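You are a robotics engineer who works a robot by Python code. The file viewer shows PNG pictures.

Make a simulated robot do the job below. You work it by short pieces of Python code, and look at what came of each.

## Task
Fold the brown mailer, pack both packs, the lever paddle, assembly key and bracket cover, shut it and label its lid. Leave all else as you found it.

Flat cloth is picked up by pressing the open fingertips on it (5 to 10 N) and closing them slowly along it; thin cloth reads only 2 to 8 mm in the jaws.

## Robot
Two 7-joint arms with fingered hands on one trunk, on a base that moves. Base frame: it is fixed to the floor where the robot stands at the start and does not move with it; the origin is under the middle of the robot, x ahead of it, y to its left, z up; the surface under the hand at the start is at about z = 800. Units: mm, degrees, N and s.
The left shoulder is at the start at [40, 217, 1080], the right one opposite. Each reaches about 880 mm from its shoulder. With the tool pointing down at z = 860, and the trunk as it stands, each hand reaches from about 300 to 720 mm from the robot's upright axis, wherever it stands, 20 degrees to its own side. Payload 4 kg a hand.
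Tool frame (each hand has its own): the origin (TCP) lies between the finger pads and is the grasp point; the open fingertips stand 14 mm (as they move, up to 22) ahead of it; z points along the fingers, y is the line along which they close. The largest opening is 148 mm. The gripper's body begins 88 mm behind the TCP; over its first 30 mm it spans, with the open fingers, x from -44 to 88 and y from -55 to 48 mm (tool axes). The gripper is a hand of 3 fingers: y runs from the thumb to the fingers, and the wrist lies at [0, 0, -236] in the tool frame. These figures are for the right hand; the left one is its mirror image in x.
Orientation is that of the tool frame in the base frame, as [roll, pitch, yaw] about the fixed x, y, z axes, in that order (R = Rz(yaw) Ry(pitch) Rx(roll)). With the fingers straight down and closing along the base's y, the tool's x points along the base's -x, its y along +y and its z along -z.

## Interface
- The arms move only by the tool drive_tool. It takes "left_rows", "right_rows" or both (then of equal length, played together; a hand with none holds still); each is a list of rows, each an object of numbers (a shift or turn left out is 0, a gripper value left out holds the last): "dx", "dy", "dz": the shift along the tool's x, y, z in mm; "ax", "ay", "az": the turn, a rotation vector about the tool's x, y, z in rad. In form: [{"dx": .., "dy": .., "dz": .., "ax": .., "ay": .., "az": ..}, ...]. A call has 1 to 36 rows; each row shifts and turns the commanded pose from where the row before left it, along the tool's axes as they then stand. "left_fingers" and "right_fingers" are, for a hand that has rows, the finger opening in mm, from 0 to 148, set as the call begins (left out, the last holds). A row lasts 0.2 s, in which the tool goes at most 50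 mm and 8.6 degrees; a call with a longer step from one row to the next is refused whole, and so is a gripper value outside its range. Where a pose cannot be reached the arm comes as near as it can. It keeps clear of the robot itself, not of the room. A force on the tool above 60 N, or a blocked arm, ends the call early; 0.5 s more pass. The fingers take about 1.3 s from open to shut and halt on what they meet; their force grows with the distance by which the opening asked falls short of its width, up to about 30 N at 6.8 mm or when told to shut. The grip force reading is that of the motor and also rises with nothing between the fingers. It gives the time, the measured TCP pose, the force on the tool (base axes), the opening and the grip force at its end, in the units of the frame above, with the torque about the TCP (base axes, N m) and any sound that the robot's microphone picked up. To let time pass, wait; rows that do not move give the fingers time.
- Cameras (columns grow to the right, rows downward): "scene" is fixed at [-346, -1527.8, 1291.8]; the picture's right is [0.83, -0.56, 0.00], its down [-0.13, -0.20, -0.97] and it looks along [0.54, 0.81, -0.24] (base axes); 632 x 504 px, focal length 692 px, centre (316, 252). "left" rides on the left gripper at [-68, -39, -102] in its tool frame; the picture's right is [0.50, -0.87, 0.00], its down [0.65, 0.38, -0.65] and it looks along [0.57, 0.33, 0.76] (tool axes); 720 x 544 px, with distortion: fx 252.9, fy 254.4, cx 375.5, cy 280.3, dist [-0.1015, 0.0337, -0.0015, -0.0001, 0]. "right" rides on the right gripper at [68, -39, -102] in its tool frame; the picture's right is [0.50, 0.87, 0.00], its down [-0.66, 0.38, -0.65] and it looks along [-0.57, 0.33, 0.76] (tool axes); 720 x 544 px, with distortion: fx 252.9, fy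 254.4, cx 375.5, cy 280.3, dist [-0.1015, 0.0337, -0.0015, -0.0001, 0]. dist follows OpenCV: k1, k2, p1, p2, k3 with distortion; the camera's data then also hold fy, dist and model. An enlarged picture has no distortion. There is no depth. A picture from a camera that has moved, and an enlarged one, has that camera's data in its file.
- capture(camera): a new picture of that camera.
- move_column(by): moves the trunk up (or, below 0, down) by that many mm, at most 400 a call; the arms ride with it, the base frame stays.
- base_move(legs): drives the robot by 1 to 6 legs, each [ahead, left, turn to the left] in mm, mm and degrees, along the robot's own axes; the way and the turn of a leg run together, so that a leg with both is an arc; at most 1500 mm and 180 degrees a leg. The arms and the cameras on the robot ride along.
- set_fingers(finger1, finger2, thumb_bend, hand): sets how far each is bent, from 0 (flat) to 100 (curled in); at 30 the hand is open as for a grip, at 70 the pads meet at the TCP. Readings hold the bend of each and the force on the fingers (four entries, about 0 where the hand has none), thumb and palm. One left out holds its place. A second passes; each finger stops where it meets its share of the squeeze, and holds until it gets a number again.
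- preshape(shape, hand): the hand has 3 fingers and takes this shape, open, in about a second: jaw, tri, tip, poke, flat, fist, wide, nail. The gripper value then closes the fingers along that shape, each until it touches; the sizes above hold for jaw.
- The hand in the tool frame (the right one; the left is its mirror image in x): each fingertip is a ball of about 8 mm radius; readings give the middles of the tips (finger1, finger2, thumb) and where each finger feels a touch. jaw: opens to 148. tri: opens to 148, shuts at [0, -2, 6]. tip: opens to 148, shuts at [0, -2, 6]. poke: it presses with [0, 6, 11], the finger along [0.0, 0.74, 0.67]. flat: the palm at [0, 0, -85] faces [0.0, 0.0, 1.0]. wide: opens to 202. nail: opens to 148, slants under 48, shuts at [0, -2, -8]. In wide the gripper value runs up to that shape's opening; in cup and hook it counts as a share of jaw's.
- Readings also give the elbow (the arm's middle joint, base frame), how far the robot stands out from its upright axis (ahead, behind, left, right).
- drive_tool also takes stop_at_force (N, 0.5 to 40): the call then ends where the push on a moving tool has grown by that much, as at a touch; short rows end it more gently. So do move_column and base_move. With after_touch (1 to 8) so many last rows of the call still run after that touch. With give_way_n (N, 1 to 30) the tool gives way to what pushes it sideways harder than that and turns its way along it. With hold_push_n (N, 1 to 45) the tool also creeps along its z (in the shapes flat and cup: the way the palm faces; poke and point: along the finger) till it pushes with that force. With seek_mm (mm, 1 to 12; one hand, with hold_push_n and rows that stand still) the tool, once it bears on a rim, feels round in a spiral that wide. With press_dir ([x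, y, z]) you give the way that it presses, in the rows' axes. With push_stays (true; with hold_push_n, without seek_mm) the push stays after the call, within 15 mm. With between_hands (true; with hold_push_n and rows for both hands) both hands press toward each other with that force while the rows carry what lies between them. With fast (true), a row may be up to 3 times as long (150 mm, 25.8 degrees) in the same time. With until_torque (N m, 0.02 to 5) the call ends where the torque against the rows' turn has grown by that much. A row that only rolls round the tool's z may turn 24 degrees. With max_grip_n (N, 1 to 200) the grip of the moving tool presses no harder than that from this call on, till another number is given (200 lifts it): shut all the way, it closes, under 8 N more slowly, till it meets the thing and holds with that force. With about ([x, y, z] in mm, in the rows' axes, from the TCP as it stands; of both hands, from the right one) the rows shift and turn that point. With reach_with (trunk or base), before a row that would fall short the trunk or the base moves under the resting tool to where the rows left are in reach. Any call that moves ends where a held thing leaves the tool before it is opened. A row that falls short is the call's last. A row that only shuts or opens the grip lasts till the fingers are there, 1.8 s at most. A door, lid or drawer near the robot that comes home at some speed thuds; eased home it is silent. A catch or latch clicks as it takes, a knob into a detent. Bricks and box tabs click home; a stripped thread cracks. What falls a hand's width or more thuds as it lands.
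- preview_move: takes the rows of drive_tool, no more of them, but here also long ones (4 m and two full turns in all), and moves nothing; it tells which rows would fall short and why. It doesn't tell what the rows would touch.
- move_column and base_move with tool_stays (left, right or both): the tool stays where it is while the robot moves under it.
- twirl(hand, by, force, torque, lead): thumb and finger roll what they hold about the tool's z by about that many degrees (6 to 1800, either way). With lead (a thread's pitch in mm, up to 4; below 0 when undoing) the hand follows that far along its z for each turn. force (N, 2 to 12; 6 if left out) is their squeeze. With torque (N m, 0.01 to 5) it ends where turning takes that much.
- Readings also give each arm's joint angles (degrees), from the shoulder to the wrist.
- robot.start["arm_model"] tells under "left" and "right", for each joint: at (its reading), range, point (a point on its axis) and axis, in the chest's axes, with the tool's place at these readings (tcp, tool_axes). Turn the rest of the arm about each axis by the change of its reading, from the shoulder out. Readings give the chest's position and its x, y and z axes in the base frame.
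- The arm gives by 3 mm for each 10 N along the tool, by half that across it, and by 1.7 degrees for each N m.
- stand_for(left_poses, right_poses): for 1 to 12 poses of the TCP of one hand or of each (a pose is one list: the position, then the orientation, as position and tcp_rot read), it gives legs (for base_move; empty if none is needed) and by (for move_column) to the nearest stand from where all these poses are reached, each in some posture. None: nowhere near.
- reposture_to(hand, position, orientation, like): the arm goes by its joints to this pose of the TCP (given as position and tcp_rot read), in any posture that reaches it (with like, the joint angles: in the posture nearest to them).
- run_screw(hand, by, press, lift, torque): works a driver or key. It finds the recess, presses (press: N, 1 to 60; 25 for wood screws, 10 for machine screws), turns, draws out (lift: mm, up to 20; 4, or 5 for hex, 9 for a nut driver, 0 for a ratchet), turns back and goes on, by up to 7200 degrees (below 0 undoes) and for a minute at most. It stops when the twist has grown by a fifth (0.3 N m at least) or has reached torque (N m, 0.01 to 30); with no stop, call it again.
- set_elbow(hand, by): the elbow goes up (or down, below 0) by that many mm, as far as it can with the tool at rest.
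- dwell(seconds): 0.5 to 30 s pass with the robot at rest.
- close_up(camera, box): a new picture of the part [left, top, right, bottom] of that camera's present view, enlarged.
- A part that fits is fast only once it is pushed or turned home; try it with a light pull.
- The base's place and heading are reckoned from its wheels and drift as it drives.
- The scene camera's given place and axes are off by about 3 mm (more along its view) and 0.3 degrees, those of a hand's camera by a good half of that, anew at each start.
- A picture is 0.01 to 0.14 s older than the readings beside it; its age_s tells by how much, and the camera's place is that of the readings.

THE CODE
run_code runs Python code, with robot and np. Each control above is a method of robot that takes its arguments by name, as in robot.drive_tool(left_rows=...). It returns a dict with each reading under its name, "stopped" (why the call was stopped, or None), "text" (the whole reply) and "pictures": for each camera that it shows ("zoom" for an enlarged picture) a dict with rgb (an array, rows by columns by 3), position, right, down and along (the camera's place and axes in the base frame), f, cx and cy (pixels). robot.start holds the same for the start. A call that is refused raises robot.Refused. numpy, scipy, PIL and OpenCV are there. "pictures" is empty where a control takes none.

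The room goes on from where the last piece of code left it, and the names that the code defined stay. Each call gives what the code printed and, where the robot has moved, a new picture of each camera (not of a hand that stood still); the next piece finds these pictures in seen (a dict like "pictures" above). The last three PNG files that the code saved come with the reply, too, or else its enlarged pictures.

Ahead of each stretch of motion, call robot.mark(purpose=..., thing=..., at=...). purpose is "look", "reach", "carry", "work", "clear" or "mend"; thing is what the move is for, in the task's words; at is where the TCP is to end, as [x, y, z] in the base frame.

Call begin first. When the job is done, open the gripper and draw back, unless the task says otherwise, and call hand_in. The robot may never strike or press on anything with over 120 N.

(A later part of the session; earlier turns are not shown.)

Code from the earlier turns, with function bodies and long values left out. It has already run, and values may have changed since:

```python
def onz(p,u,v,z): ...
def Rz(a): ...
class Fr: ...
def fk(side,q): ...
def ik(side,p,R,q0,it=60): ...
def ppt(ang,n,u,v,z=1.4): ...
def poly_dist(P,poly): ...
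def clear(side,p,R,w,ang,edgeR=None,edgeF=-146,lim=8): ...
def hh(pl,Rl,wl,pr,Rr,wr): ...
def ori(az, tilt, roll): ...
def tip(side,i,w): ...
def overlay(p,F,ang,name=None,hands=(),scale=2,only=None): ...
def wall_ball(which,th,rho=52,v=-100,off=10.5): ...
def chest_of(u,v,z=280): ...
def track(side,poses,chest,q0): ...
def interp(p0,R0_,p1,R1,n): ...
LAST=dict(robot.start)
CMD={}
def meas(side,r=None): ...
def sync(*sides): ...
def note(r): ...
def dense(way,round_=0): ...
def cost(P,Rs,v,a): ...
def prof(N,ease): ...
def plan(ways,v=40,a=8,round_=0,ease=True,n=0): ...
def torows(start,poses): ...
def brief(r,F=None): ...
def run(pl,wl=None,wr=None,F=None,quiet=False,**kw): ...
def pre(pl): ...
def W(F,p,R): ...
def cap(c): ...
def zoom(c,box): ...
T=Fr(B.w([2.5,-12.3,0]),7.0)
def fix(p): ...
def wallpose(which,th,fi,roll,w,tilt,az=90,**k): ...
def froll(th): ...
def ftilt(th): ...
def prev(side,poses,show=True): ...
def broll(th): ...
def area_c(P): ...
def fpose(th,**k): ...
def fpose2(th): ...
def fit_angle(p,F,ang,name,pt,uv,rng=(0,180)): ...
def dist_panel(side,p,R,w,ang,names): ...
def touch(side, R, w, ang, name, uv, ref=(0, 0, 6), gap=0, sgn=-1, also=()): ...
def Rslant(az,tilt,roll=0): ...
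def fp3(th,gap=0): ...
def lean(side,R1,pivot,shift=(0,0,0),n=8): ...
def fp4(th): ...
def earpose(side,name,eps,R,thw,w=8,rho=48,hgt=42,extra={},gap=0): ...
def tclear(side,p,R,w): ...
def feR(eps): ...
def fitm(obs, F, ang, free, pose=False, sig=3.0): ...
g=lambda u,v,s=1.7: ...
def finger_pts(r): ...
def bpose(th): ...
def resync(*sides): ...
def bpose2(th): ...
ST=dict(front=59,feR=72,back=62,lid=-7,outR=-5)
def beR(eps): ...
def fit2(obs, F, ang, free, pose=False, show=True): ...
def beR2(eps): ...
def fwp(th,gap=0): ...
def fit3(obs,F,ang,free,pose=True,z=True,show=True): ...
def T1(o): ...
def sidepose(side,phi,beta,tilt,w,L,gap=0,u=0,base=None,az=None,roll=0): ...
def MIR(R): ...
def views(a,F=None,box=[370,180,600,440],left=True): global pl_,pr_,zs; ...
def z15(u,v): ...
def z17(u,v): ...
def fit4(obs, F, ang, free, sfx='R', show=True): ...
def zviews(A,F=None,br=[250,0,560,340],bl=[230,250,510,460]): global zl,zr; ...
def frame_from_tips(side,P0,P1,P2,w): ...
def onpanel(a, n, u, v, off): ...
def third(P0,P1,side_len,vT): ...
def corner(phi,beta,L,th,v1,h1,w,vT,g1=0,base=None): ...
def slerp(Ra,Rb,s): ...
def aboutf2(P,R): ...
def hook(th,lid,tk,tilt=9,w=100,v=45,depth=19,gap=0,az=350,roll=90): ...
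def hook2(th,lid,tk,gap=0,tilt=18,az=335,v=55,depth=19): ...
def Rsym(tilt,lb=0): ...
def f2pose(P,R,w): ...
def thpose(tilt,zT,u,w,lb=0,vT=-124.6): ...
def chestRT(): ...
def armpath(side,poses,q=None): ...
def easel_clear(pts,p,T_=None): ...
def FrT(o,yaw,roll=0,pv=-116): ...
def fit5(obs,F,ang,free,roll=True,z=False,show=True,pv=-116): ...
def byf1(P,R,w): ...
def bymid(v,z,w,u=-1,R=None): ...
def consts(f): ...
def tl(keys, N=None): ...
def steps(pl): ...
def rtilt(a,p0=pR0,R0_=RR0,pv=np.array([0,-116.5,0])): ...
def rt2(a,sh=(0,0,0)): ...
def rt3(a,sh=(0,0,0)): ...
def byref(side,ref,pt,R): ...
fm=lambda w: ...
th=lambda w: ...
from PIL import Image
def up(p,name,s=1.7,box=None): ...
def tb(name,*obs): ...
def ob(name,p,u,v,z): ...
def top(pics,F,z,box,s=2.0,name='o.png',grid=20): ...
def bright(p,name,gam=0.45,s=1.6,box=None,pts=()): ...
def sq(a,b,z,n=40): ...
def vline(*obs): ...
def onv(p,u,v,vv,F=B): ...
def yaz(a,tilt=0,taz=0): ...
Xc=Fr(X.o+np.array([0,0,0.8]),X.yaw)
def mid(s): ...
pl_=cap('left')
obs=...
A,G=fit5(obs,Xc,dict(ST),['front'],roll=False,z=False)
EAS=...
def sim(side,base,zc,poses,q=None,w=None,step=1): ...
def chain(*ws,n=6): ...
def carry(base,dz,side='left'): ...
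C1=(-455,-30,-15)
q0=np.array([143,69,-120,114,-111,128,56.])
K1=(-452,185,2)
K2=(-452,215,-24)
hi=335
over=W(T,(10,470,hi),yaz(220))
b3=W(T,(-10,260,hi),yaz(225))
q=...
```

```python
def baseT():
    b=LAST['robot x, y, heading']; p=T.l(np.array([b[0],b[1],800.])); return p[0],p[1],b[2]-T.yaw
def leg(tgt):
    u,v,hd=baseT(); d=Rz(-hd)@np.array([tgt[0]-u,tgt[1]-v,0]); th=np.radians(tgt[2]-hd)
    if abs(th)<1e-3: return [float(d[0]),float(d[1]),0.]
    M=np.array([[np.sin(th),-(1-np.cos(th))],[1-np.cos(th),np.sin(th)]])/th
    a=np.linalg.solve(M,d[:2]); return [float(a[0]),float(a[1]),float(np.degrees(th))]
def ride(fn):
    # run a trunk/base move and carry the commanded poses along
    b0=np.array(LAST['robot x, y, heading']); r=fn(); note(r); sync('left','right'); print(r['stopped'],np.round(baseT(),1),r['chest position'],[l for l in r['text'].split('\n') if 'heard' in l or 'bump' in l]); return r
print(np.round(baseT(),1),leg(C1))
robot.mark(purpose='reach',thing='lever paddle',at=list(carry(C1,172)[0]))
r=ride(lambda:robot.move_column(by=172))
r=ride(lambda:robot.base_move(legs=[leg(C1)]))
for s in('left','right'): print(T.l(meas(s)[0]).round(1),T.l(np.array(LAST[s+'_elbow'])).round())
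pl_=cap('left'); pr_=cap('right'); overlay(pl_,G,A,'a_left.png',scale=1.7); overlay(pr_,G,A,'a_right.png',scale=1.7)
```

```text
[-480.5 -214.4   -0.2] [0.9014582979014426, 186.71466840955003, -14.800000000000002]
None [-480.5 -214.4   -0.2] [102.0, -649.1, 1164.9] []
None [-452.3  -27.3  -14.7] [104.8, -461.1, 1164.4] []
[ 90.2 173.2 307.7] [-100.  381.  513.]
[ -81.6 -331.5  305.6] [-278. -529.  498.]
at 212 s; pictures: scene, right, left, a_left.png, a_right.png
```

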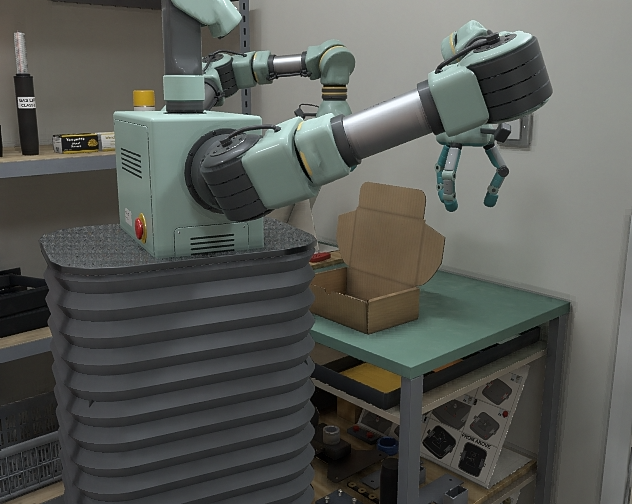

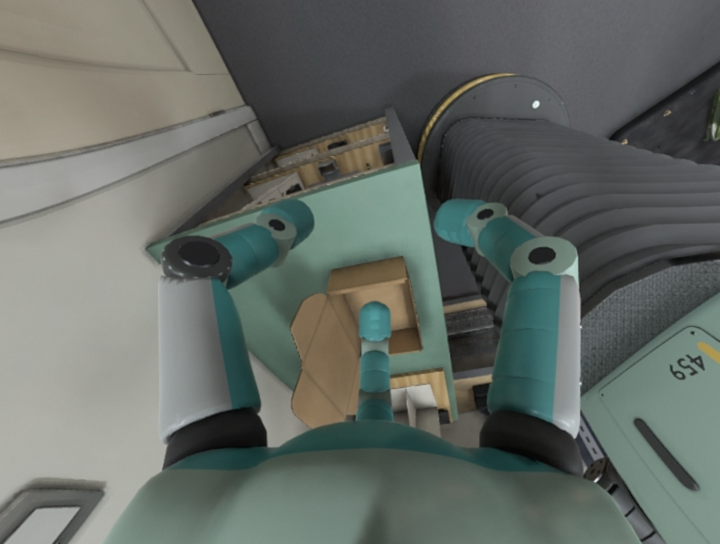

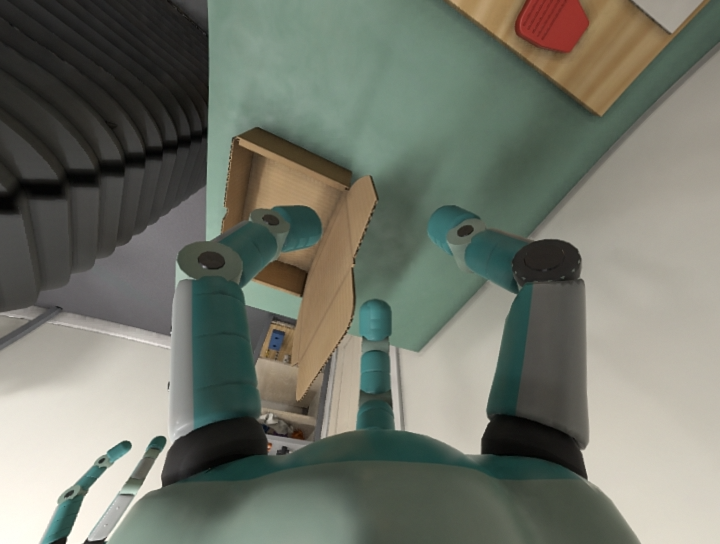

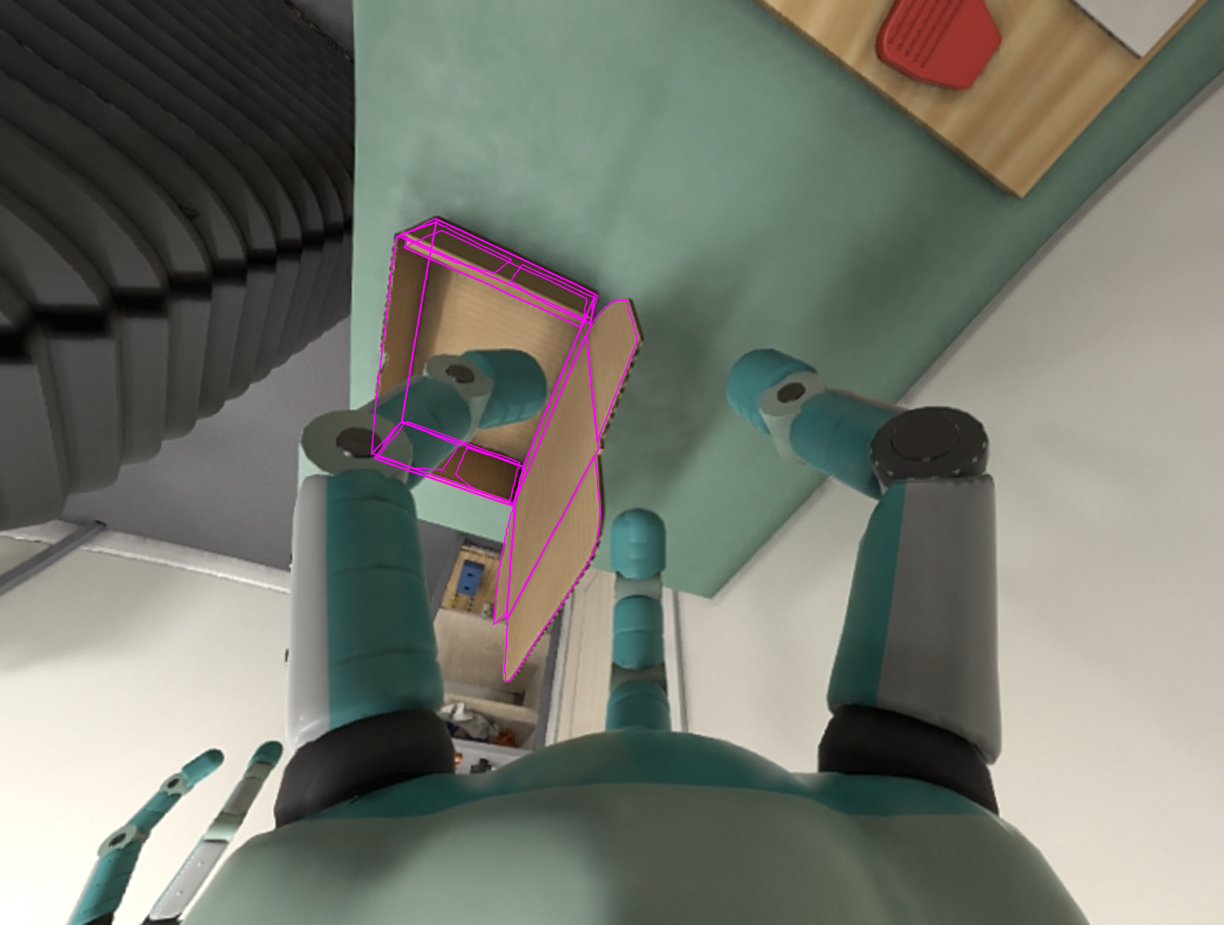

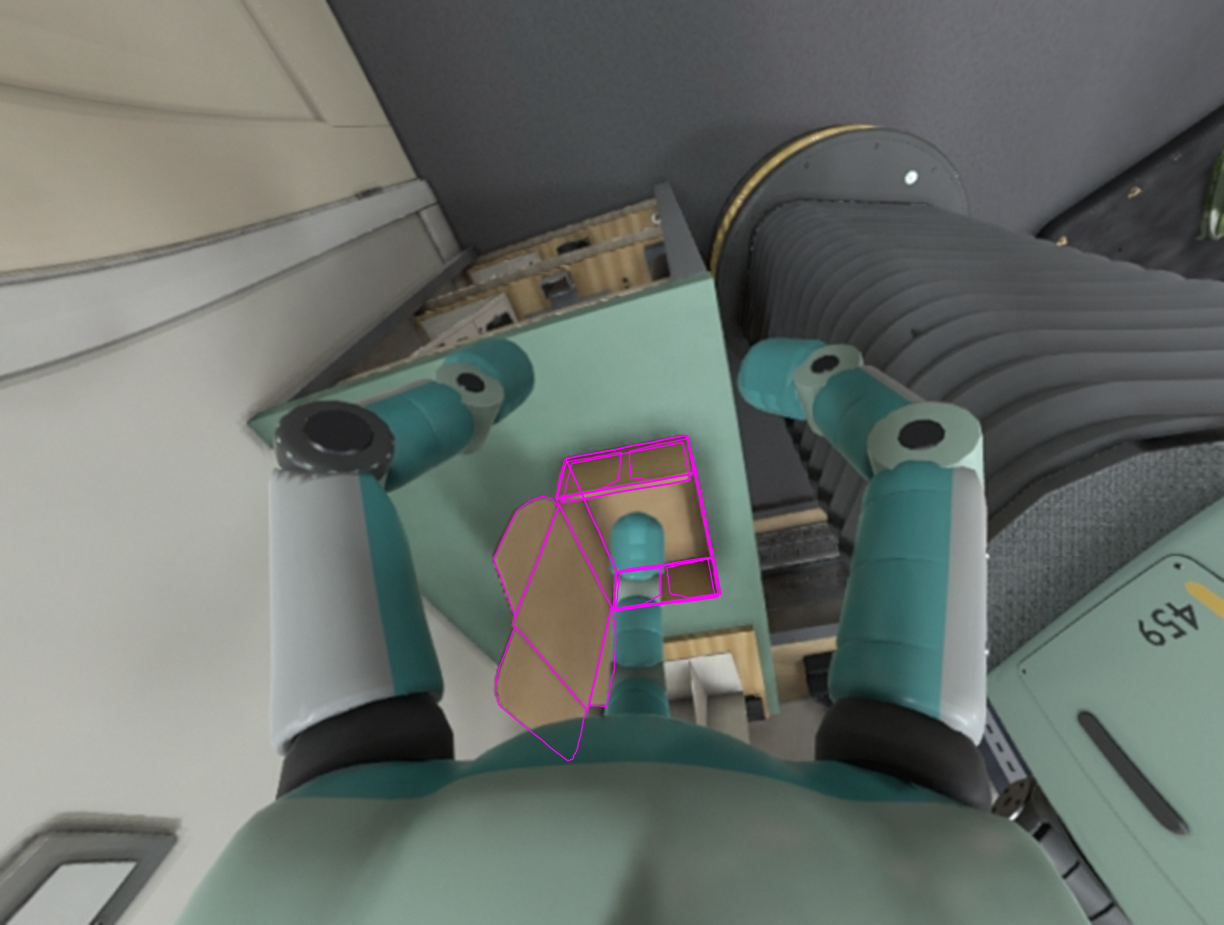

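```python
print('floor thing',T.l(onz(pr_,*g(1040,235),0)).round(),T.l(onz(pr_,*g(1220,110),0)).round())
X=Fr(np.r_[G.flat[:2],800],G.yaw); Xc=Fr(X.o+np.array([0,0,0.8]),X.yaw); ST['front']=86
pA=pl_
pl=tl({'left':[(5,*W(T,(160,300,240),yaz(238))),(10,*W(T,(194,358,105),yaz(240,2,90)))]}); steps(pl); pre(pl)
sim('left',baseT(),1165,pl['left'],step=3)
robot.mark(purpose='reach',thing='lever paddle',at=list(T.w((197,363,27))))
r=run(pl,F=T); print(T.l(np.array(LAST['left_elbow'])).round(),LAST['left_joint angles'])
pl_=cap('left'); top([pA,pl_],T,28,(150,290,310,420),4,'s1.png',10)
```

```text
floor thing [-1063.    66.  -800.] [-1317.   -84.  -800.]
left 10 max mm 41.6 max deg 0.8
10 rows; preview: every row is in reach
left fingertips at the last pose, as now bent (base frame): [[658.0, -3.0, 898.0], [719.0, -29.0, 898.0], [711.0, 37.0, 899.0]]
[ 96. 184. 304.] err 0 [ 128.   52. -116.   93. -106.  116.   69.] elbow [-97. 383. 507.] easel 174 rack 400
[147. 277. 259.] err 0 [ 124.   57. -121.   80. -109.  112.   54.] elbow [-101.  405.  477.] easel 143 rack 378
[179. 332. 179.] err 0 [ 113.   58. -121.   70. -107.  102.   50.] elbow [-89. 407. 436.] easel 75 rack 376
[194. 358. 105.] err 0 [ 102.   57. -119.   62. -104.   92.   50.] elbow [-75. 399. 398.] easel 51 rack 384
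[194. 358. 105.] err 0 [ 102.   57. -119.   62. -104.   92.   50.] elbow [-75. 399. 398.] easel 51 rack 384
  min easel 51 min rack 375 max err 0
t 214.4 stopped: None
  left pos [696.3   2.4 902.8] box [193.23 358.52 102.8 ] err [-0.83  0.42 -2.2 ] 0.3 F [-0.4, 0.5, 0.1] T [-0.01, 0.01, 0.0] w 61.8 g 0.0 ff [0.0, 0.0, 0.1, 0.0, 0.1, 0.0]
  right pos [ 507.3 -715.8 1106.3] box [ -81.89 -331.29  306.3 ] err [-0.3  0.2  0.7] 0.0 F [-0.2, 1.0, -0.4] T [0.02, 0.02, -0.01] w 68.8 g 0.1 ff [0.1, 0.0, 0.1, 0.0, 0.0, 0.0]
  | left joints allow a turn about the tool's z of: [220.0, -120.0]
[-79. 403. 393.] [101.7, 58.1, -117.2, 63.4, -106.1, 93.3, 49.4]
at 214 s; pictures: scene, left, s1.png
```

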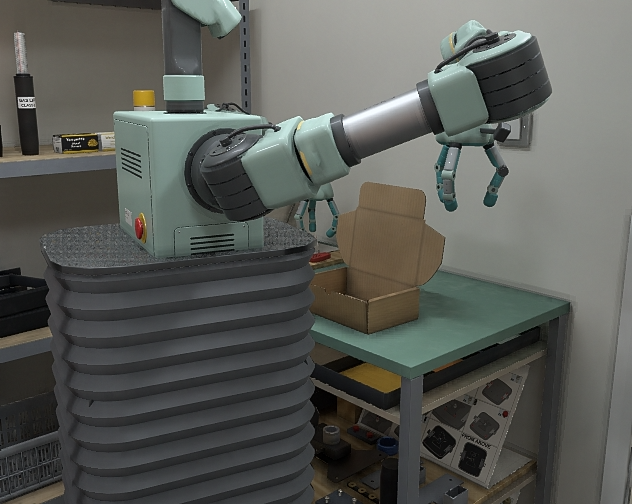

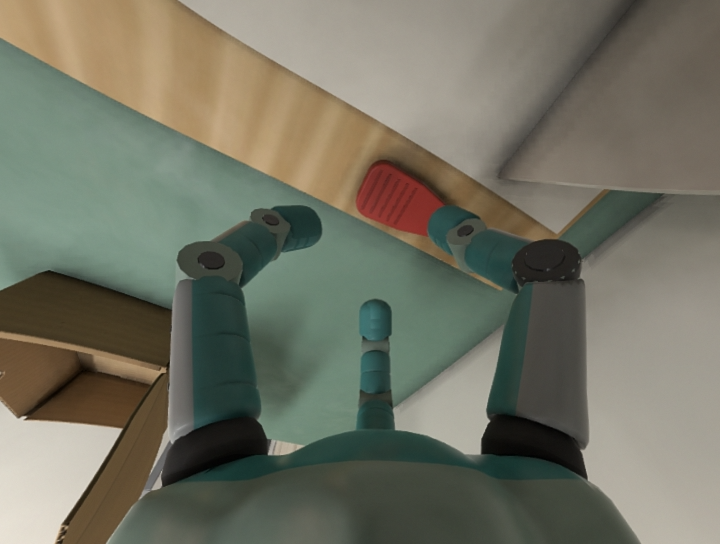

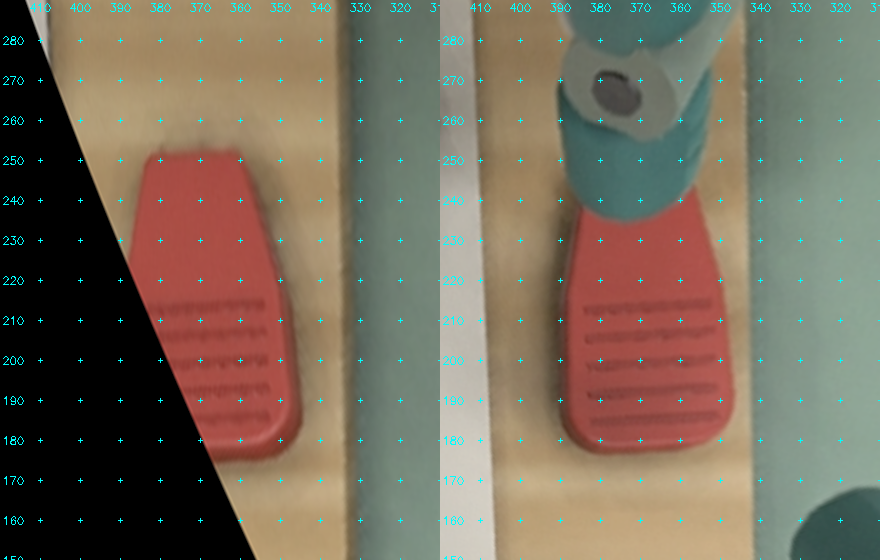

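```python
Rg=yaz(243,1,90)
pg=np.array([201.5,369,30.])
pl=tl({'left':[(2,*W(T,pg+[-1,-2,35],Rg)),(5,*W(T,pg,Rg))]}); steps(pl)
r=run(pl,wl=56,F=T,max_grip_n=12)
if max(r['left_finger forces'])<0.6 and np.linalg.norm(r['left_ft_force'])<3:
    r=run(tl({'left':[(3,*CMD['left'])]}),wl=20,F=T); print(r['left_fingertips'],r['left_bend'])
```

```text
left 5 max mm 24.5 max deg 1.6
t 216.0 stopped: None
  left pos [702.8  14.3 830.2] box [201.13 369.54  30.2 ] err [-0.43  0.49  0.2 ] 0.4 F [-0.5, -0.1, 5.6] T [-0.12, -0.04, -0.01] w 55.4 g 0.1 ff [1.5, 3.7, 0.0, 0.0, 0.0, 0.1]
  right pos [ 506.9 -716.2 1105.5] box [ -82.33 -331.64  305.5 ] err [-0.7 -0.2 -0.1] 0.0 F [0.1, -0.1, 0.2] T [0.02, 0.01, -0.04] w 68.8 g 0.1 ff [0.0, 0.0, 0.0, 0.0, 0.0, 0.0]
  | left_touch: [[-28.6, 20.1, 14.8], [29.7, 15.8, 15.0], -]
  | left joints allow a turn about the tool's z of: [220.0, -120.0]
at 216 s; pictures: scene, left
```

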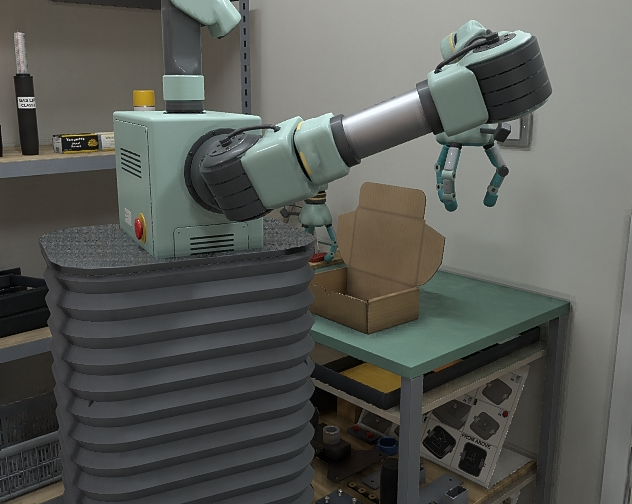

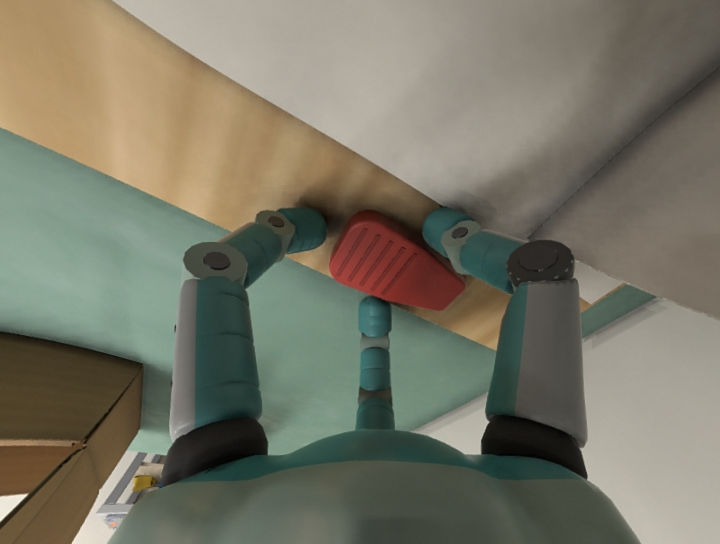

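```python
r=run(tl({'left':[(1,*W(T,pg+[0,0,3.5],Rg)),(4,*W(T,pg+[0,0,3.5],Rg))]}),wl=20,F=T,max_grip_n=12); print(r['left_fingertips'],r['left_bend'])
```

```text
t 217.8 stopped: None
  left pos [704.3  13.2 831.3] box [202.49 368.26  31.3 ] err [ 1.07 -0.61 -2.2 ] 0.4 F [0.8, -0.2, 0.3] T [0.02, 0.0, 0.02] w 41.5 g 12.3 ff [10.1, 11.4, 0.1, 0.1, 11.0, 0.0]
  right pos [ 507.5 -715.1 1106.2] box [ -81.6  -330.62  306.2 ] err [-0.1  0.9  0.6] 0.0 F [0.0, 0.3, 0.4] T [0.01, 0.01, -0.03] w 68.8 g 0.0 ff [0.1, 0.0, 0.0, 0.1, 0.1, 0.0]
  | left_touch: [[-19.9, 11.5, 5.1], [23.5, 11.0, 6.0], [0.9, -23.6, 5.3]]
  | left joints allow a turn about the tool's z of: [220.0, -120.0]
[[-24.4, 14.0, 5.1], [25.6, 16.7, 6.1], [0.2, -27.1, 6.1]] [59.0, 58.0, 59.0]
at 218 s; pictures: scene, left
```

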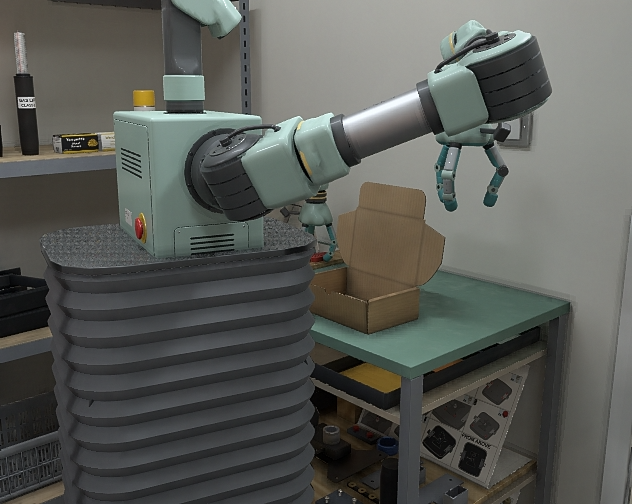

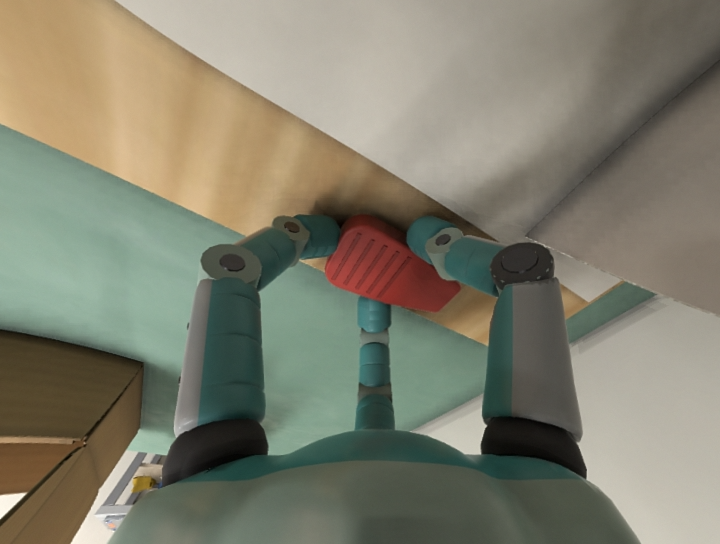

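```python
Rp=yaz(233); pp=np.array([-4,-41,19.])
print(clear('left',pp,Rp,52,ST,lim=14))
pl=tl({'left':[(3,*W(T,(196,358,85),Rg)),(8,*W(T,(70,290,125),yaz(240))),(12,*W(X,(-10,165,122),yaz(238))),(17,*W(X,(-6,-20,112),yaz(234))),(21,*W(X,pp+[0,0,45],Rp))]}); steps(pl); pre(pl)
sim('left',baseT(),1165,pl['left'],step=5)
print([clear('left',X.l(p),X.R.T@R,45,ST,lim=22) for p,R in pl['left']])
```

```text
{'floor': (2.2, 'f1d'), 'front': (4.5, 'f1p'), 'beR': (6.0, 'f2p'), 'outR': (8.5, 'f2p'), 'spR': (4.8, 'f2p'), 'inR': (2.1, 'f2p'), 'table': (5.0, 'f1d')}
left 21 max mm 45.9 max deg 0.9
21 rows; preview: every row is in reach
left fingertips at the last pose, as now bent (base frame): [[518.0, -422.0, 859.0], [560.0, -450.0, 858.0], [560.0, -400.0, 858.0]]
[201. 367.  44.] err 0 [  91.   55. -114.   55. -102.   86.   50.] elbow [-66. 390. 359.] easel 35 rack 393
[128. 326. 116.] err 0 [ 107.   67. -117.   87. -112.   95.   65.] elbow [-119.  445.  402.] easel 63 rack 338
[  2. 198. 123.] err 0 [ 108.   67. -114.  124. -117.   96.   99.] elbow [-120.  445.  406.] easel 72 rack 338
[-10.  -4. 115.] err 0 [  99.   35. -106.  117. -115.   92.  122.] elbow [-10. 270. 410.] easel 159 rack 513
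[ -8. -44.  64.] err 0 [  93.   27. -107.  111. -119.   89.  124.] elbow [  2. 225. 376.] easel 181 rack 558
[ -8. -44.  64.] err 0 [  93.   27. -107.  111. -119.   89.  124.] elbow [  2. 225. 376.] easel 181 rack 558
  min easel 35 min rack 317 max err 0
[{}, {}, {}, {}, {}, {}, {}, {}, {}, {}, {}, {}, {}, {}, {}, {}, {}, {}, {}, {}, {}]
at 218 s; pictures: scene
```

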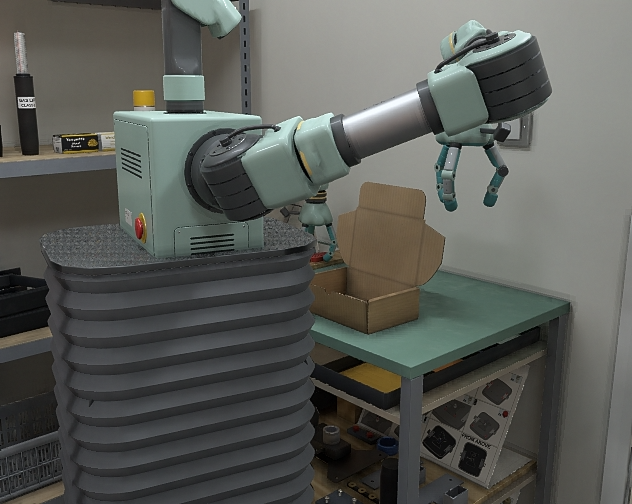

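```python
robot.mark(purpose='carry',thing='lever paddle',at=list(X.w(pp)))
r=run(pl,F=X)
pl_=cap('left'); pr_=cap('right'); overlay(pl_,Xc,ST,'a_left.png',scale=1.7)
```

```text
t 223.2 stopped: None
  left pos [ 545.3 -424.5  863.4] box [ -4.89 -43.86  63.4 ] err [-0.6  -2.93 -0.6 ] 0.2 F [0.5, -0.6, 0.4] T [-0.04, -0.02, 0.0] w 41.5 g 12.1 ff [8.1, 12.1, 0.0, 0.0, 11.8, 0.1]
  right pos [ 506.9 -716.4 1105.9] box [ -72.43 -330.42  305.9 ] err [-0.7 -0.4  0.3] 0.1 F [0.4, -0.3, 0.1] T [0.01, -0.01, 0.01] w 68.8 g 0.0 ff [0.0, 0.1, 0.1, 0.1, 0.0, 0.0]
  | left_touch: [[-18.7, 11.2, 5.1], [24.3, 11.3, 5.6], [2.0, -23.2, 5.9]]
  | left joints allow a turn about the tool's z of: [300.0, -80.0]
at 223 s; pictures: scene, left, a_left.png
```

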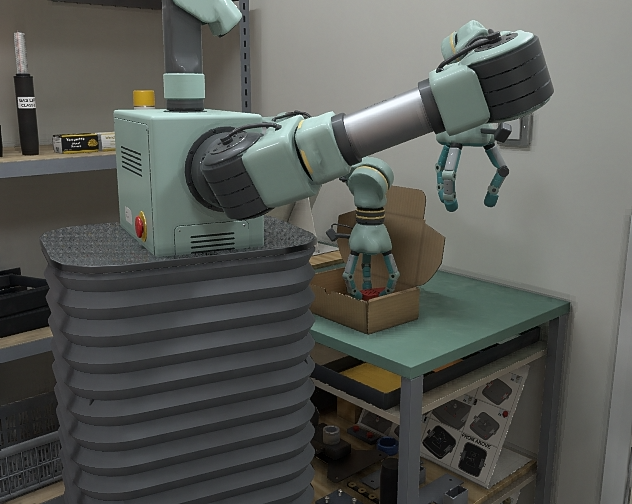

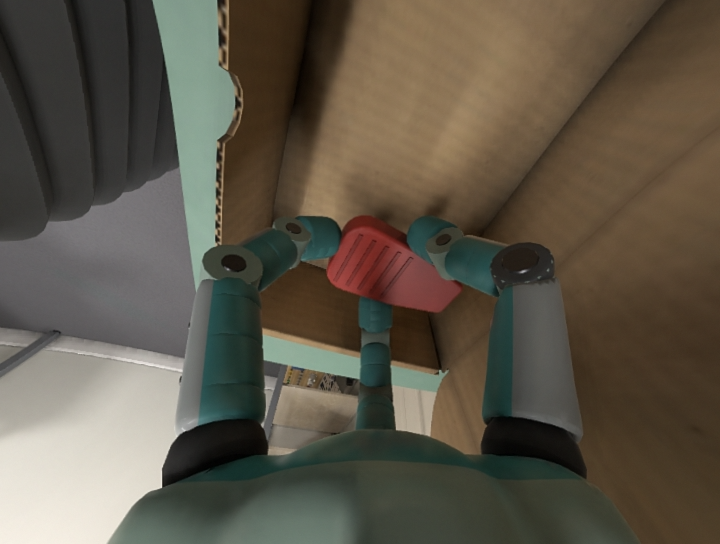

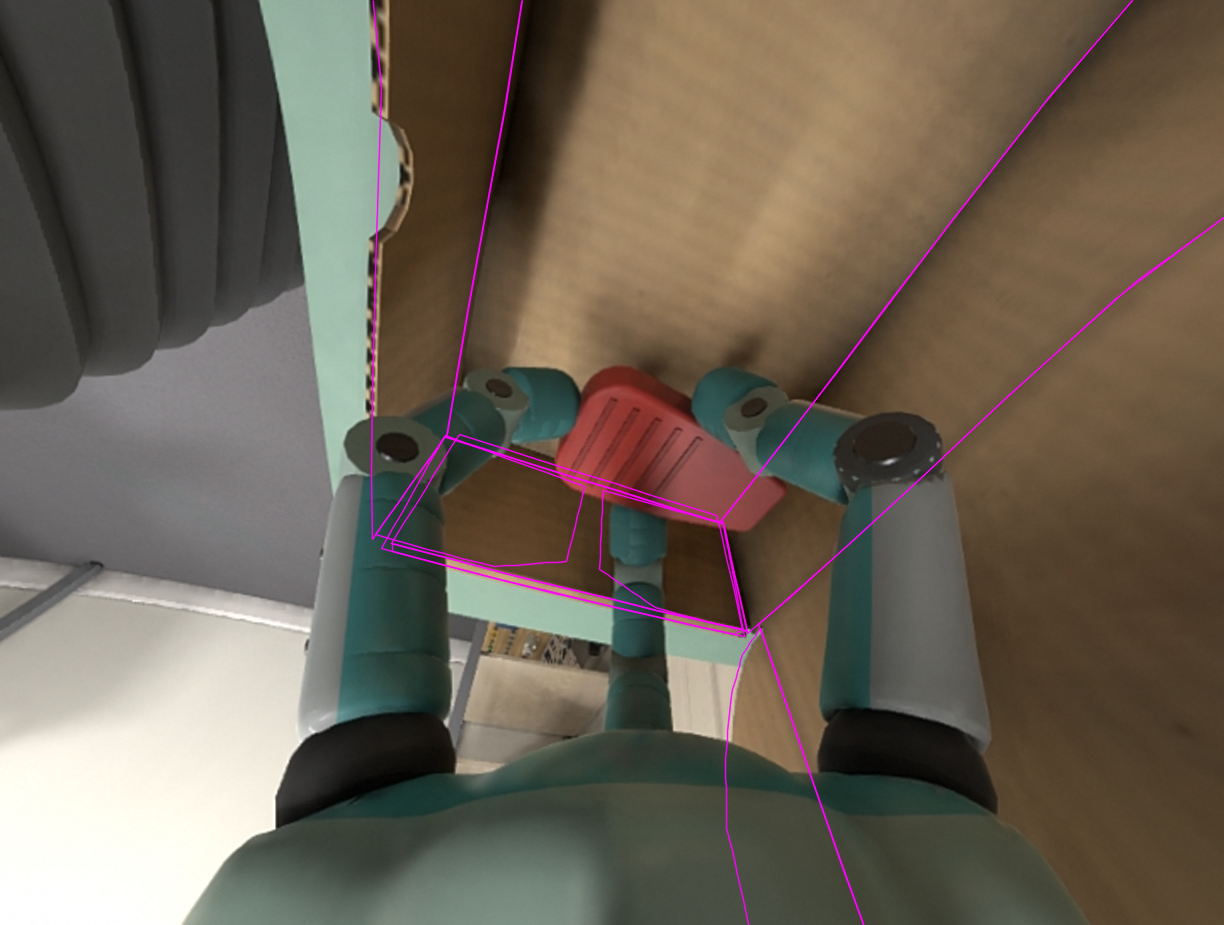

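```python
pp=np.array([-3,-36.5,19.5])
r=run(tl({'left':[(2,*W(X,pp+[0,0,16],Rp)),(5,*W(X,pp,Rp))]}),F=X)
print(r['left_ft_force'])
if r['left_ft_force'][2]<1.0:
    r=run(tl({'left':[(1,*W(X,pp+[0,0,-1.8],Rp))]}),F=X)
K1=(-452,180,0)
def inv_carry(base,p,R):
    # pose now, such that after driving to base the tool is at (p,R)
    b=np.array(LAST['robot x, y, heading']); M=T.R@Rz(base[2])@Rz(-b[2])
    return np.array([b[0],b[1],0])+M.T@(p-T.w((base[0],base[1],-800))),M.T@R
pre_=inv_carry(K1,*W(T,(-17,690,335),yaz(199))); print(T.l(pre_[0]).round())
p0=X.l(CMD['left'][0])
pl=tl({'left':[(2,*W(X,p0+[0,0,1.5],Rp)),(5,*W(X,p0+[-2,4,70],Rp)),(10,*W(T,(-12,90,215),yaz(218))),(15,*W(T,(20,260,315),yaz(198))),(19,*pre_)]}); steps(pl); pre(pl)
sim('left',baseT(),1165,pl['left'],step=5)
print([clear('left',X.l(p),X.R.T@R,54,ST,lim=15) for p,R in pl['left']])
```

```text
t 224.5 stopped: None
  left pos [ 546.1 -417.8  820.5] box [ -3.42 -37.27  20.5 ] err [-0.34 -0.81  1.  ] 0.2 F [0.6, -0.2, 0.1] T [-0.04, -0.04, 0.0] w 40.9 g 12.2 ff [7.8, 12.2, 0.0, 0.0, 12.0, 0.0]
  right pos [ 506.9 -716.4 1105.9] box [ -72.43 -330.42  305.9 ] err [-0.7 -0.4  0.3] 0.0 F [-0.6, -1.3, 1.0] T [-0.05, 0.02, -0.02] w 68.8 g 0.0 ff [0.1, 0.0, 0.1, 0.0, 0.1, 0.0]
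  | left_touch: [[-19.7, 10.8, 6.4], [23.9, 11.3, 6.3], [2.3, -22.7, 6.8]]
  | left joints allow a turn about the tool's z of: [310.0, -80.0]
[0.6, -0.2, 0.1]
t 225.1 stopped: None
  left pos [ 545.6 -416.5  818.1] box [ -3.79 -35.93  18.1 ] err [-0.84  0.49  0.4 ] 0.2 F [-0.4, 0.4, -0.1] T [0.0, -0.01, -0.01] w 40.9 g 11.7 ff [7.8, 12.2, 0.0, 0.1, 12.1, 0.0]
  right pos [ 506.9 -716.4 1105.9] box [ -72.43 -330.42  305.9 ] err [-0.7 -0.4  0.3] 0.1 F [-0.6, -0.1, 0.3] T [0.02, 0.02, -0.01] w 68.8 g 0.1 ff [0.1, 0.0, 0.1, 0.0, 0.0, 0.0]
  | left_touch: [[-19.0, 10.5, 5.9], [24.1, 10.5, 5.4], [1.4, -22.6, 6.2]]
  | left joints allow a turn about the tool's z of: [310.0, -80.0]
[ 98. 356. 335.]
left 19 max mm 43.3 max deg 4.5
19 rows; preview: every row is in reach
left fingertips at the last pose, as now bent (base frame): [[583.0, 8.0, 1128.0], [592.0, -42.0, 1128.0], [628.0, -7.0, 1128.0]]
[ -7. -39.  18.] err 0 [  88.   27. -110.  109. -123.   85.  126.] elbow [  2. 224. 347.] easel 171 rack 559
[-10. -25. 113.] err 0 [  99.   31. -106.  115. -114.   91.  121.] elbow [ -5. 247. 411.] easel 178 rack 536
[ -8. 121. 238.] err 0 [ 121.   54. -109.  122. -104.  105.   80.] elbow [-89. 389. 482.] easel 150 rack 394
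[ 36. 291. 323.] err 0 [ 145.   67. -126.  102. -113.  127.   13.] elbow [-174.  462.  490.] easel 166 rack 321
[ 98. 356. 335.] err 0 [ 144.   63. -132.   80. -115.  127.  -16.] elbow [-159.  445.  505.] easel 136 rack 338
  min easel 136 min rack 321 max err 0
[{'floor': (1.3, 'f1d'), 'front': (5.0, 'f1p'), 'beR': (10.1, 'f2p'), 'outR': (12.6, 'f2p'), 'spR': (8.7, 'f2p'), 'inR': (6.2, 'f2p'), 'table': (4.1, 'f1d')}, {'floor': (2.4, 'f1d'), 'front': (5.1, 'f1p'), 'beR': (10.1, 'f2p'), 'outR': (12.6, 'f2p'), 'spR': (8.2, 'f2p'), 'inR': (6.2, 'f2p'), 'table': (5.2, 'f1d')}, {'front': (6.5, 'f1p'), 'beR': (13.8, 'f2p'), 'outR': (13.7, 'f2p'), 'spR': (7.2, 'f2p'), 'inR': (7.2, 'f2p')}, {}, {}, {}, {}, {}, {}, {}, {}, {}, {}, {}, {}, {}, {}, {}, {}]
at 225 s; pictures: scene, left
```

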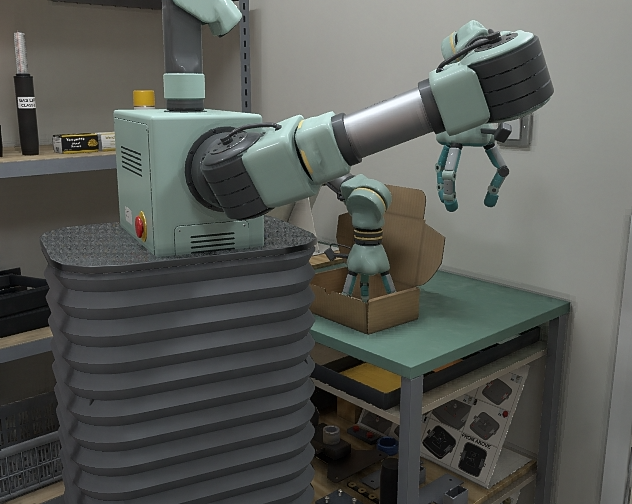

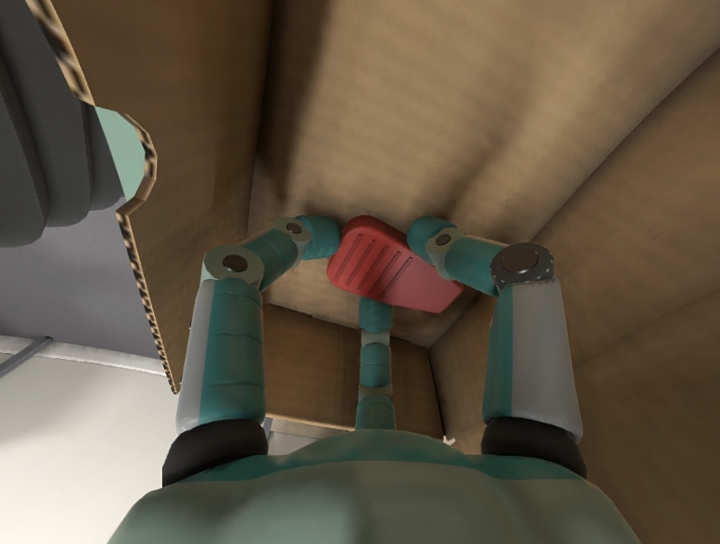

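```python
robot.mark(purpose='clear',thing='lever paddle',at=list(pre_[0]))
r=run(pl,wl=54,F=T); print([l for l in r['text'].split('\n') if 'heard' in l])
robot.mark(purpose='reach',thing='COVERS pack',at=list(T.w((-17,690,335))))
print(leg(K1))
r=ride(lambda:robot.base_move(legs=[leg(K1)]))
for s in('left','right'): print(T.l(meas(s)[0]).round(1),T.l(np.array(LAST[s+'_elbow'])).round(),LAST[s+'_joint angles'])
pl_=cap('left'); pr_=cap('right'); overlay(pr_,Xc,ST,'a_right.png',scale=1.7)
top([pl_],T,31,(-150,180,570,820),3,'s1.png',20)
```

```text
t 230.3 stopped: None
  left pos [ 601.2   -8.6 1135. ] box [ 97.5  359.19 335.  ] err [-0.81  3.48  0.  ] 0.5 F [0.4, -0.3, 1.0] T [0.02, 0.01, 0.0] w 53.9 g 0.0 ff [0.0, 0.0, 0.0, 0.0, 0.0, 0.0]
  right pos [ 507.6 -715.2 1106.3] box [ -81.52 -330.73  306.3 ] err [0.  0.8 0.7] 0.0 F [-0.5, -0.6, -0.1] T [0.02, -0.03, -0.01] w 68.8 g 0.0 ff [0.1, 0.0, 0.0, 0.1, 0.1, 0.1]
  | left joints allow a turn about the tool's z of: [160.0, -210.0]
[]
[-26.294818409244012, 206.18537594754912, 14.7]
None [-455.   183.3   -0.2] [80.5, -247.8, 1165.4] []
[-16.9 699.  334.9] [-290.  722.  498.] [142.6, 64.4, -128.2, 80.6, -119.0, 130.8, -17.5]
[-15.8 -14.  305.8] [-156. -257.  501.] [117.9, 42.5, -95.2, 108.5, -106.5, 118.5, 56.6]
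at 233 s; pictures: scene, right, left, a_right.png, s1.png
```

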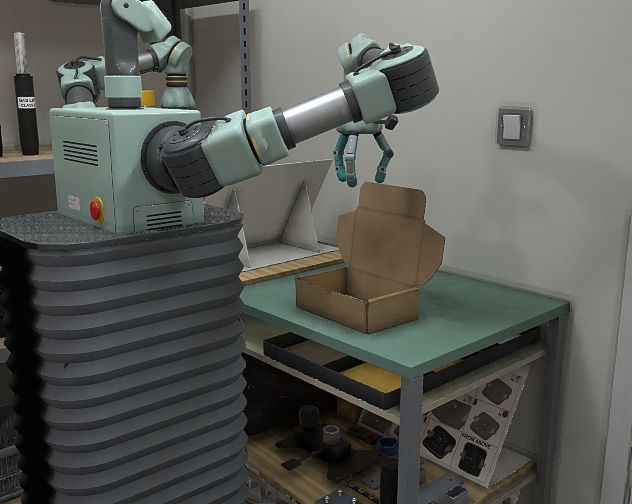

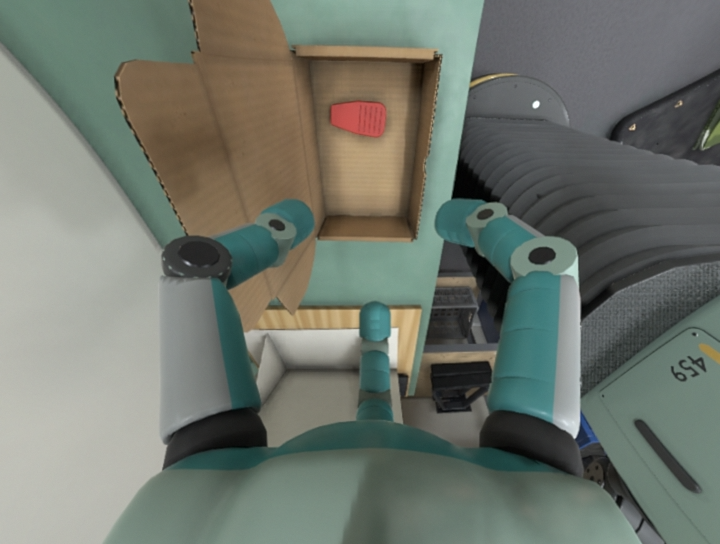

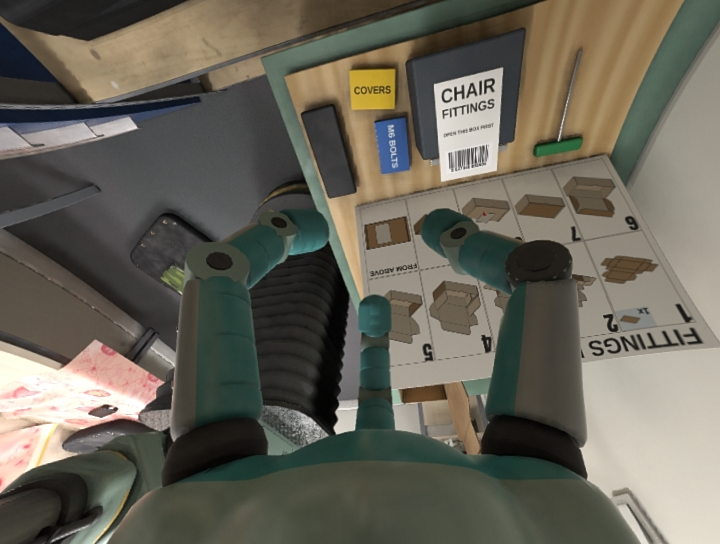

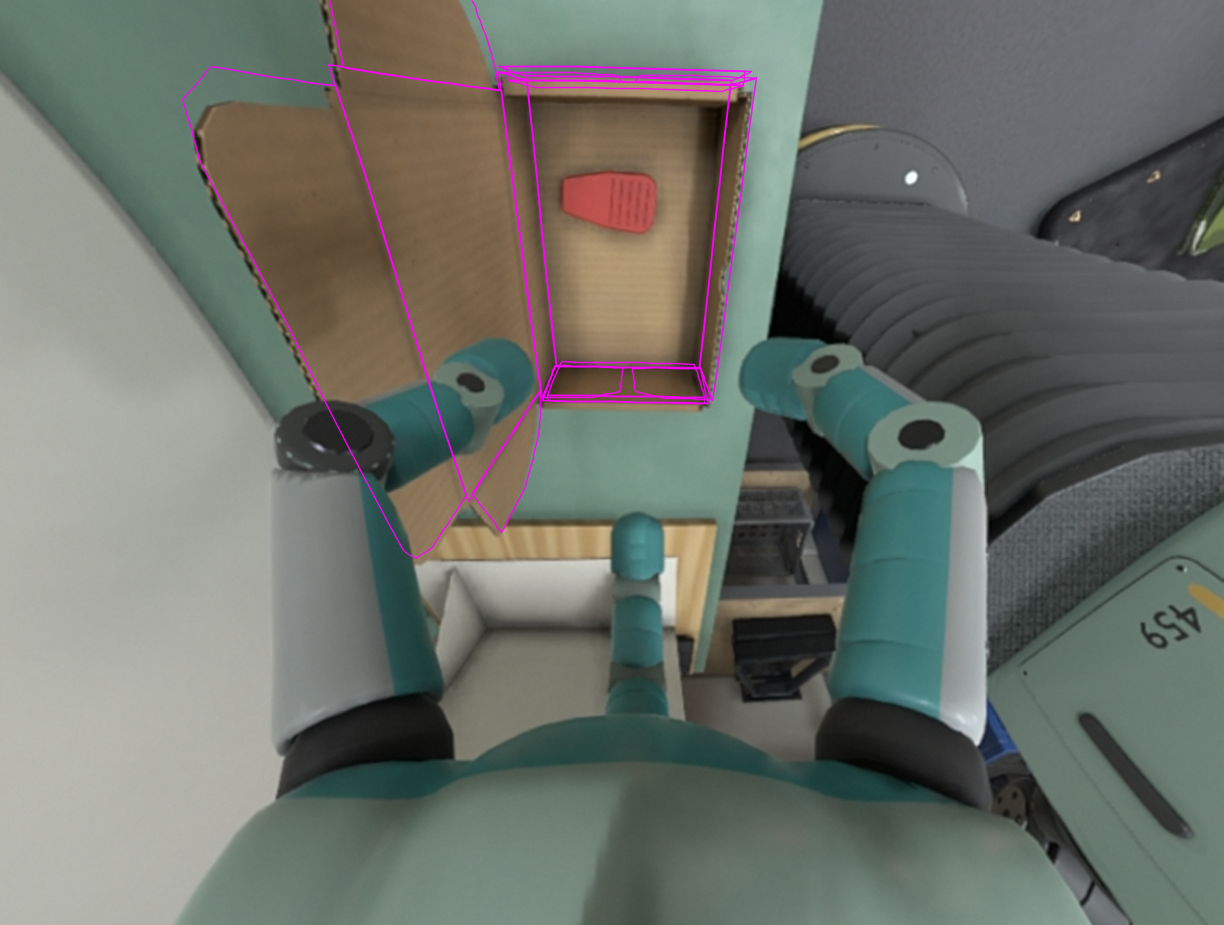

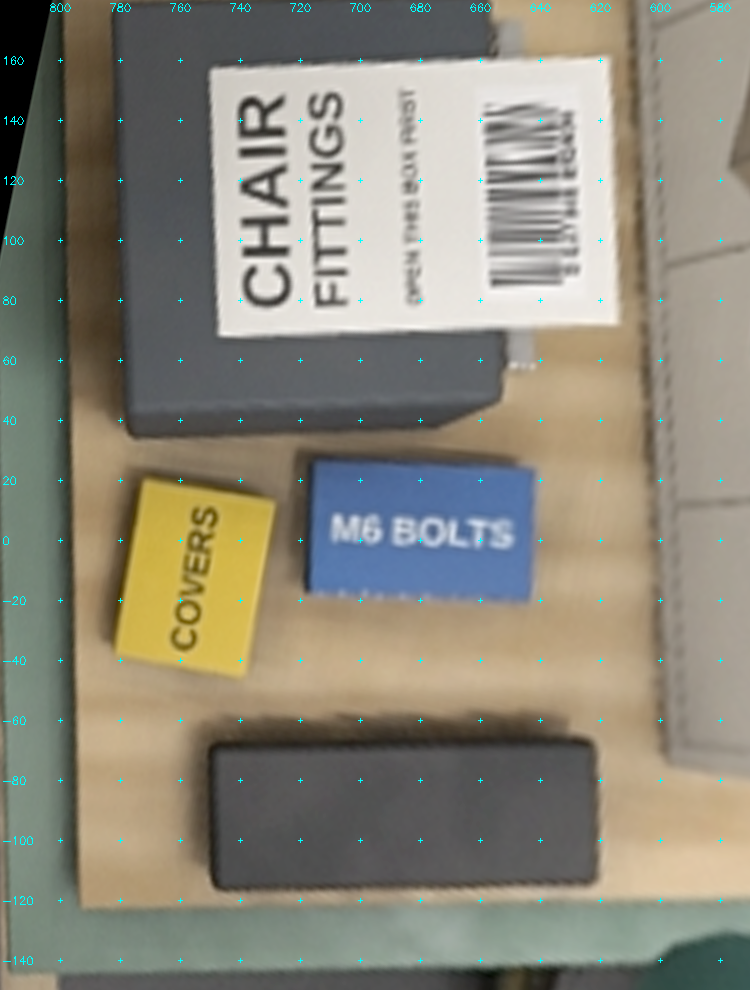

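```python
obs=[(pr_,'outR',(76,-183,0),g(503,76)),(pr_,'outR',(-75,-183,0),g(738,84)),(pr_,'front',(-141,-112.5,1.4),g(749,94)),(pr_,'front',(-141,112.5,1.4),g(709,404)),(pr_,'outL',(-75,183,0),g(703,409)),(pr_,'outL',(76,183,0),g(541,405)),(pr_,'lid',(286,-104,2.8),g(331,105))]
A,G=fit5(obs,Fr(Xc.w((0,8,0)),Xc.yaw),dict(ST),['front','lid'],roll=False,z=False)
overlay(pr_,G,A,'a_right.png',scale=1.7)
z1=zoom('left',[490,160,720,380]); im=Image.fromarray(z1['rgb']).rotate(180); im.save('s1.png')
z2=zoom('left',[350,170,570,390]); im=Image.fromarray(z2['rgb']).rotate(180); im.save('s2.png')
```

```text
{'front': 84.8, 'lid': -7.1} [3.6 0.2 0.6] T [1.  5.  0.8] 6.3 res [-6.3  3.8  2.1  0.2 -0.3 -0.6  0.5  1.7  0.6  1.3  0.1  2.9  0.  -2.3]
at 233 s; pictures: a_right.png, s1.png, s2.png
```

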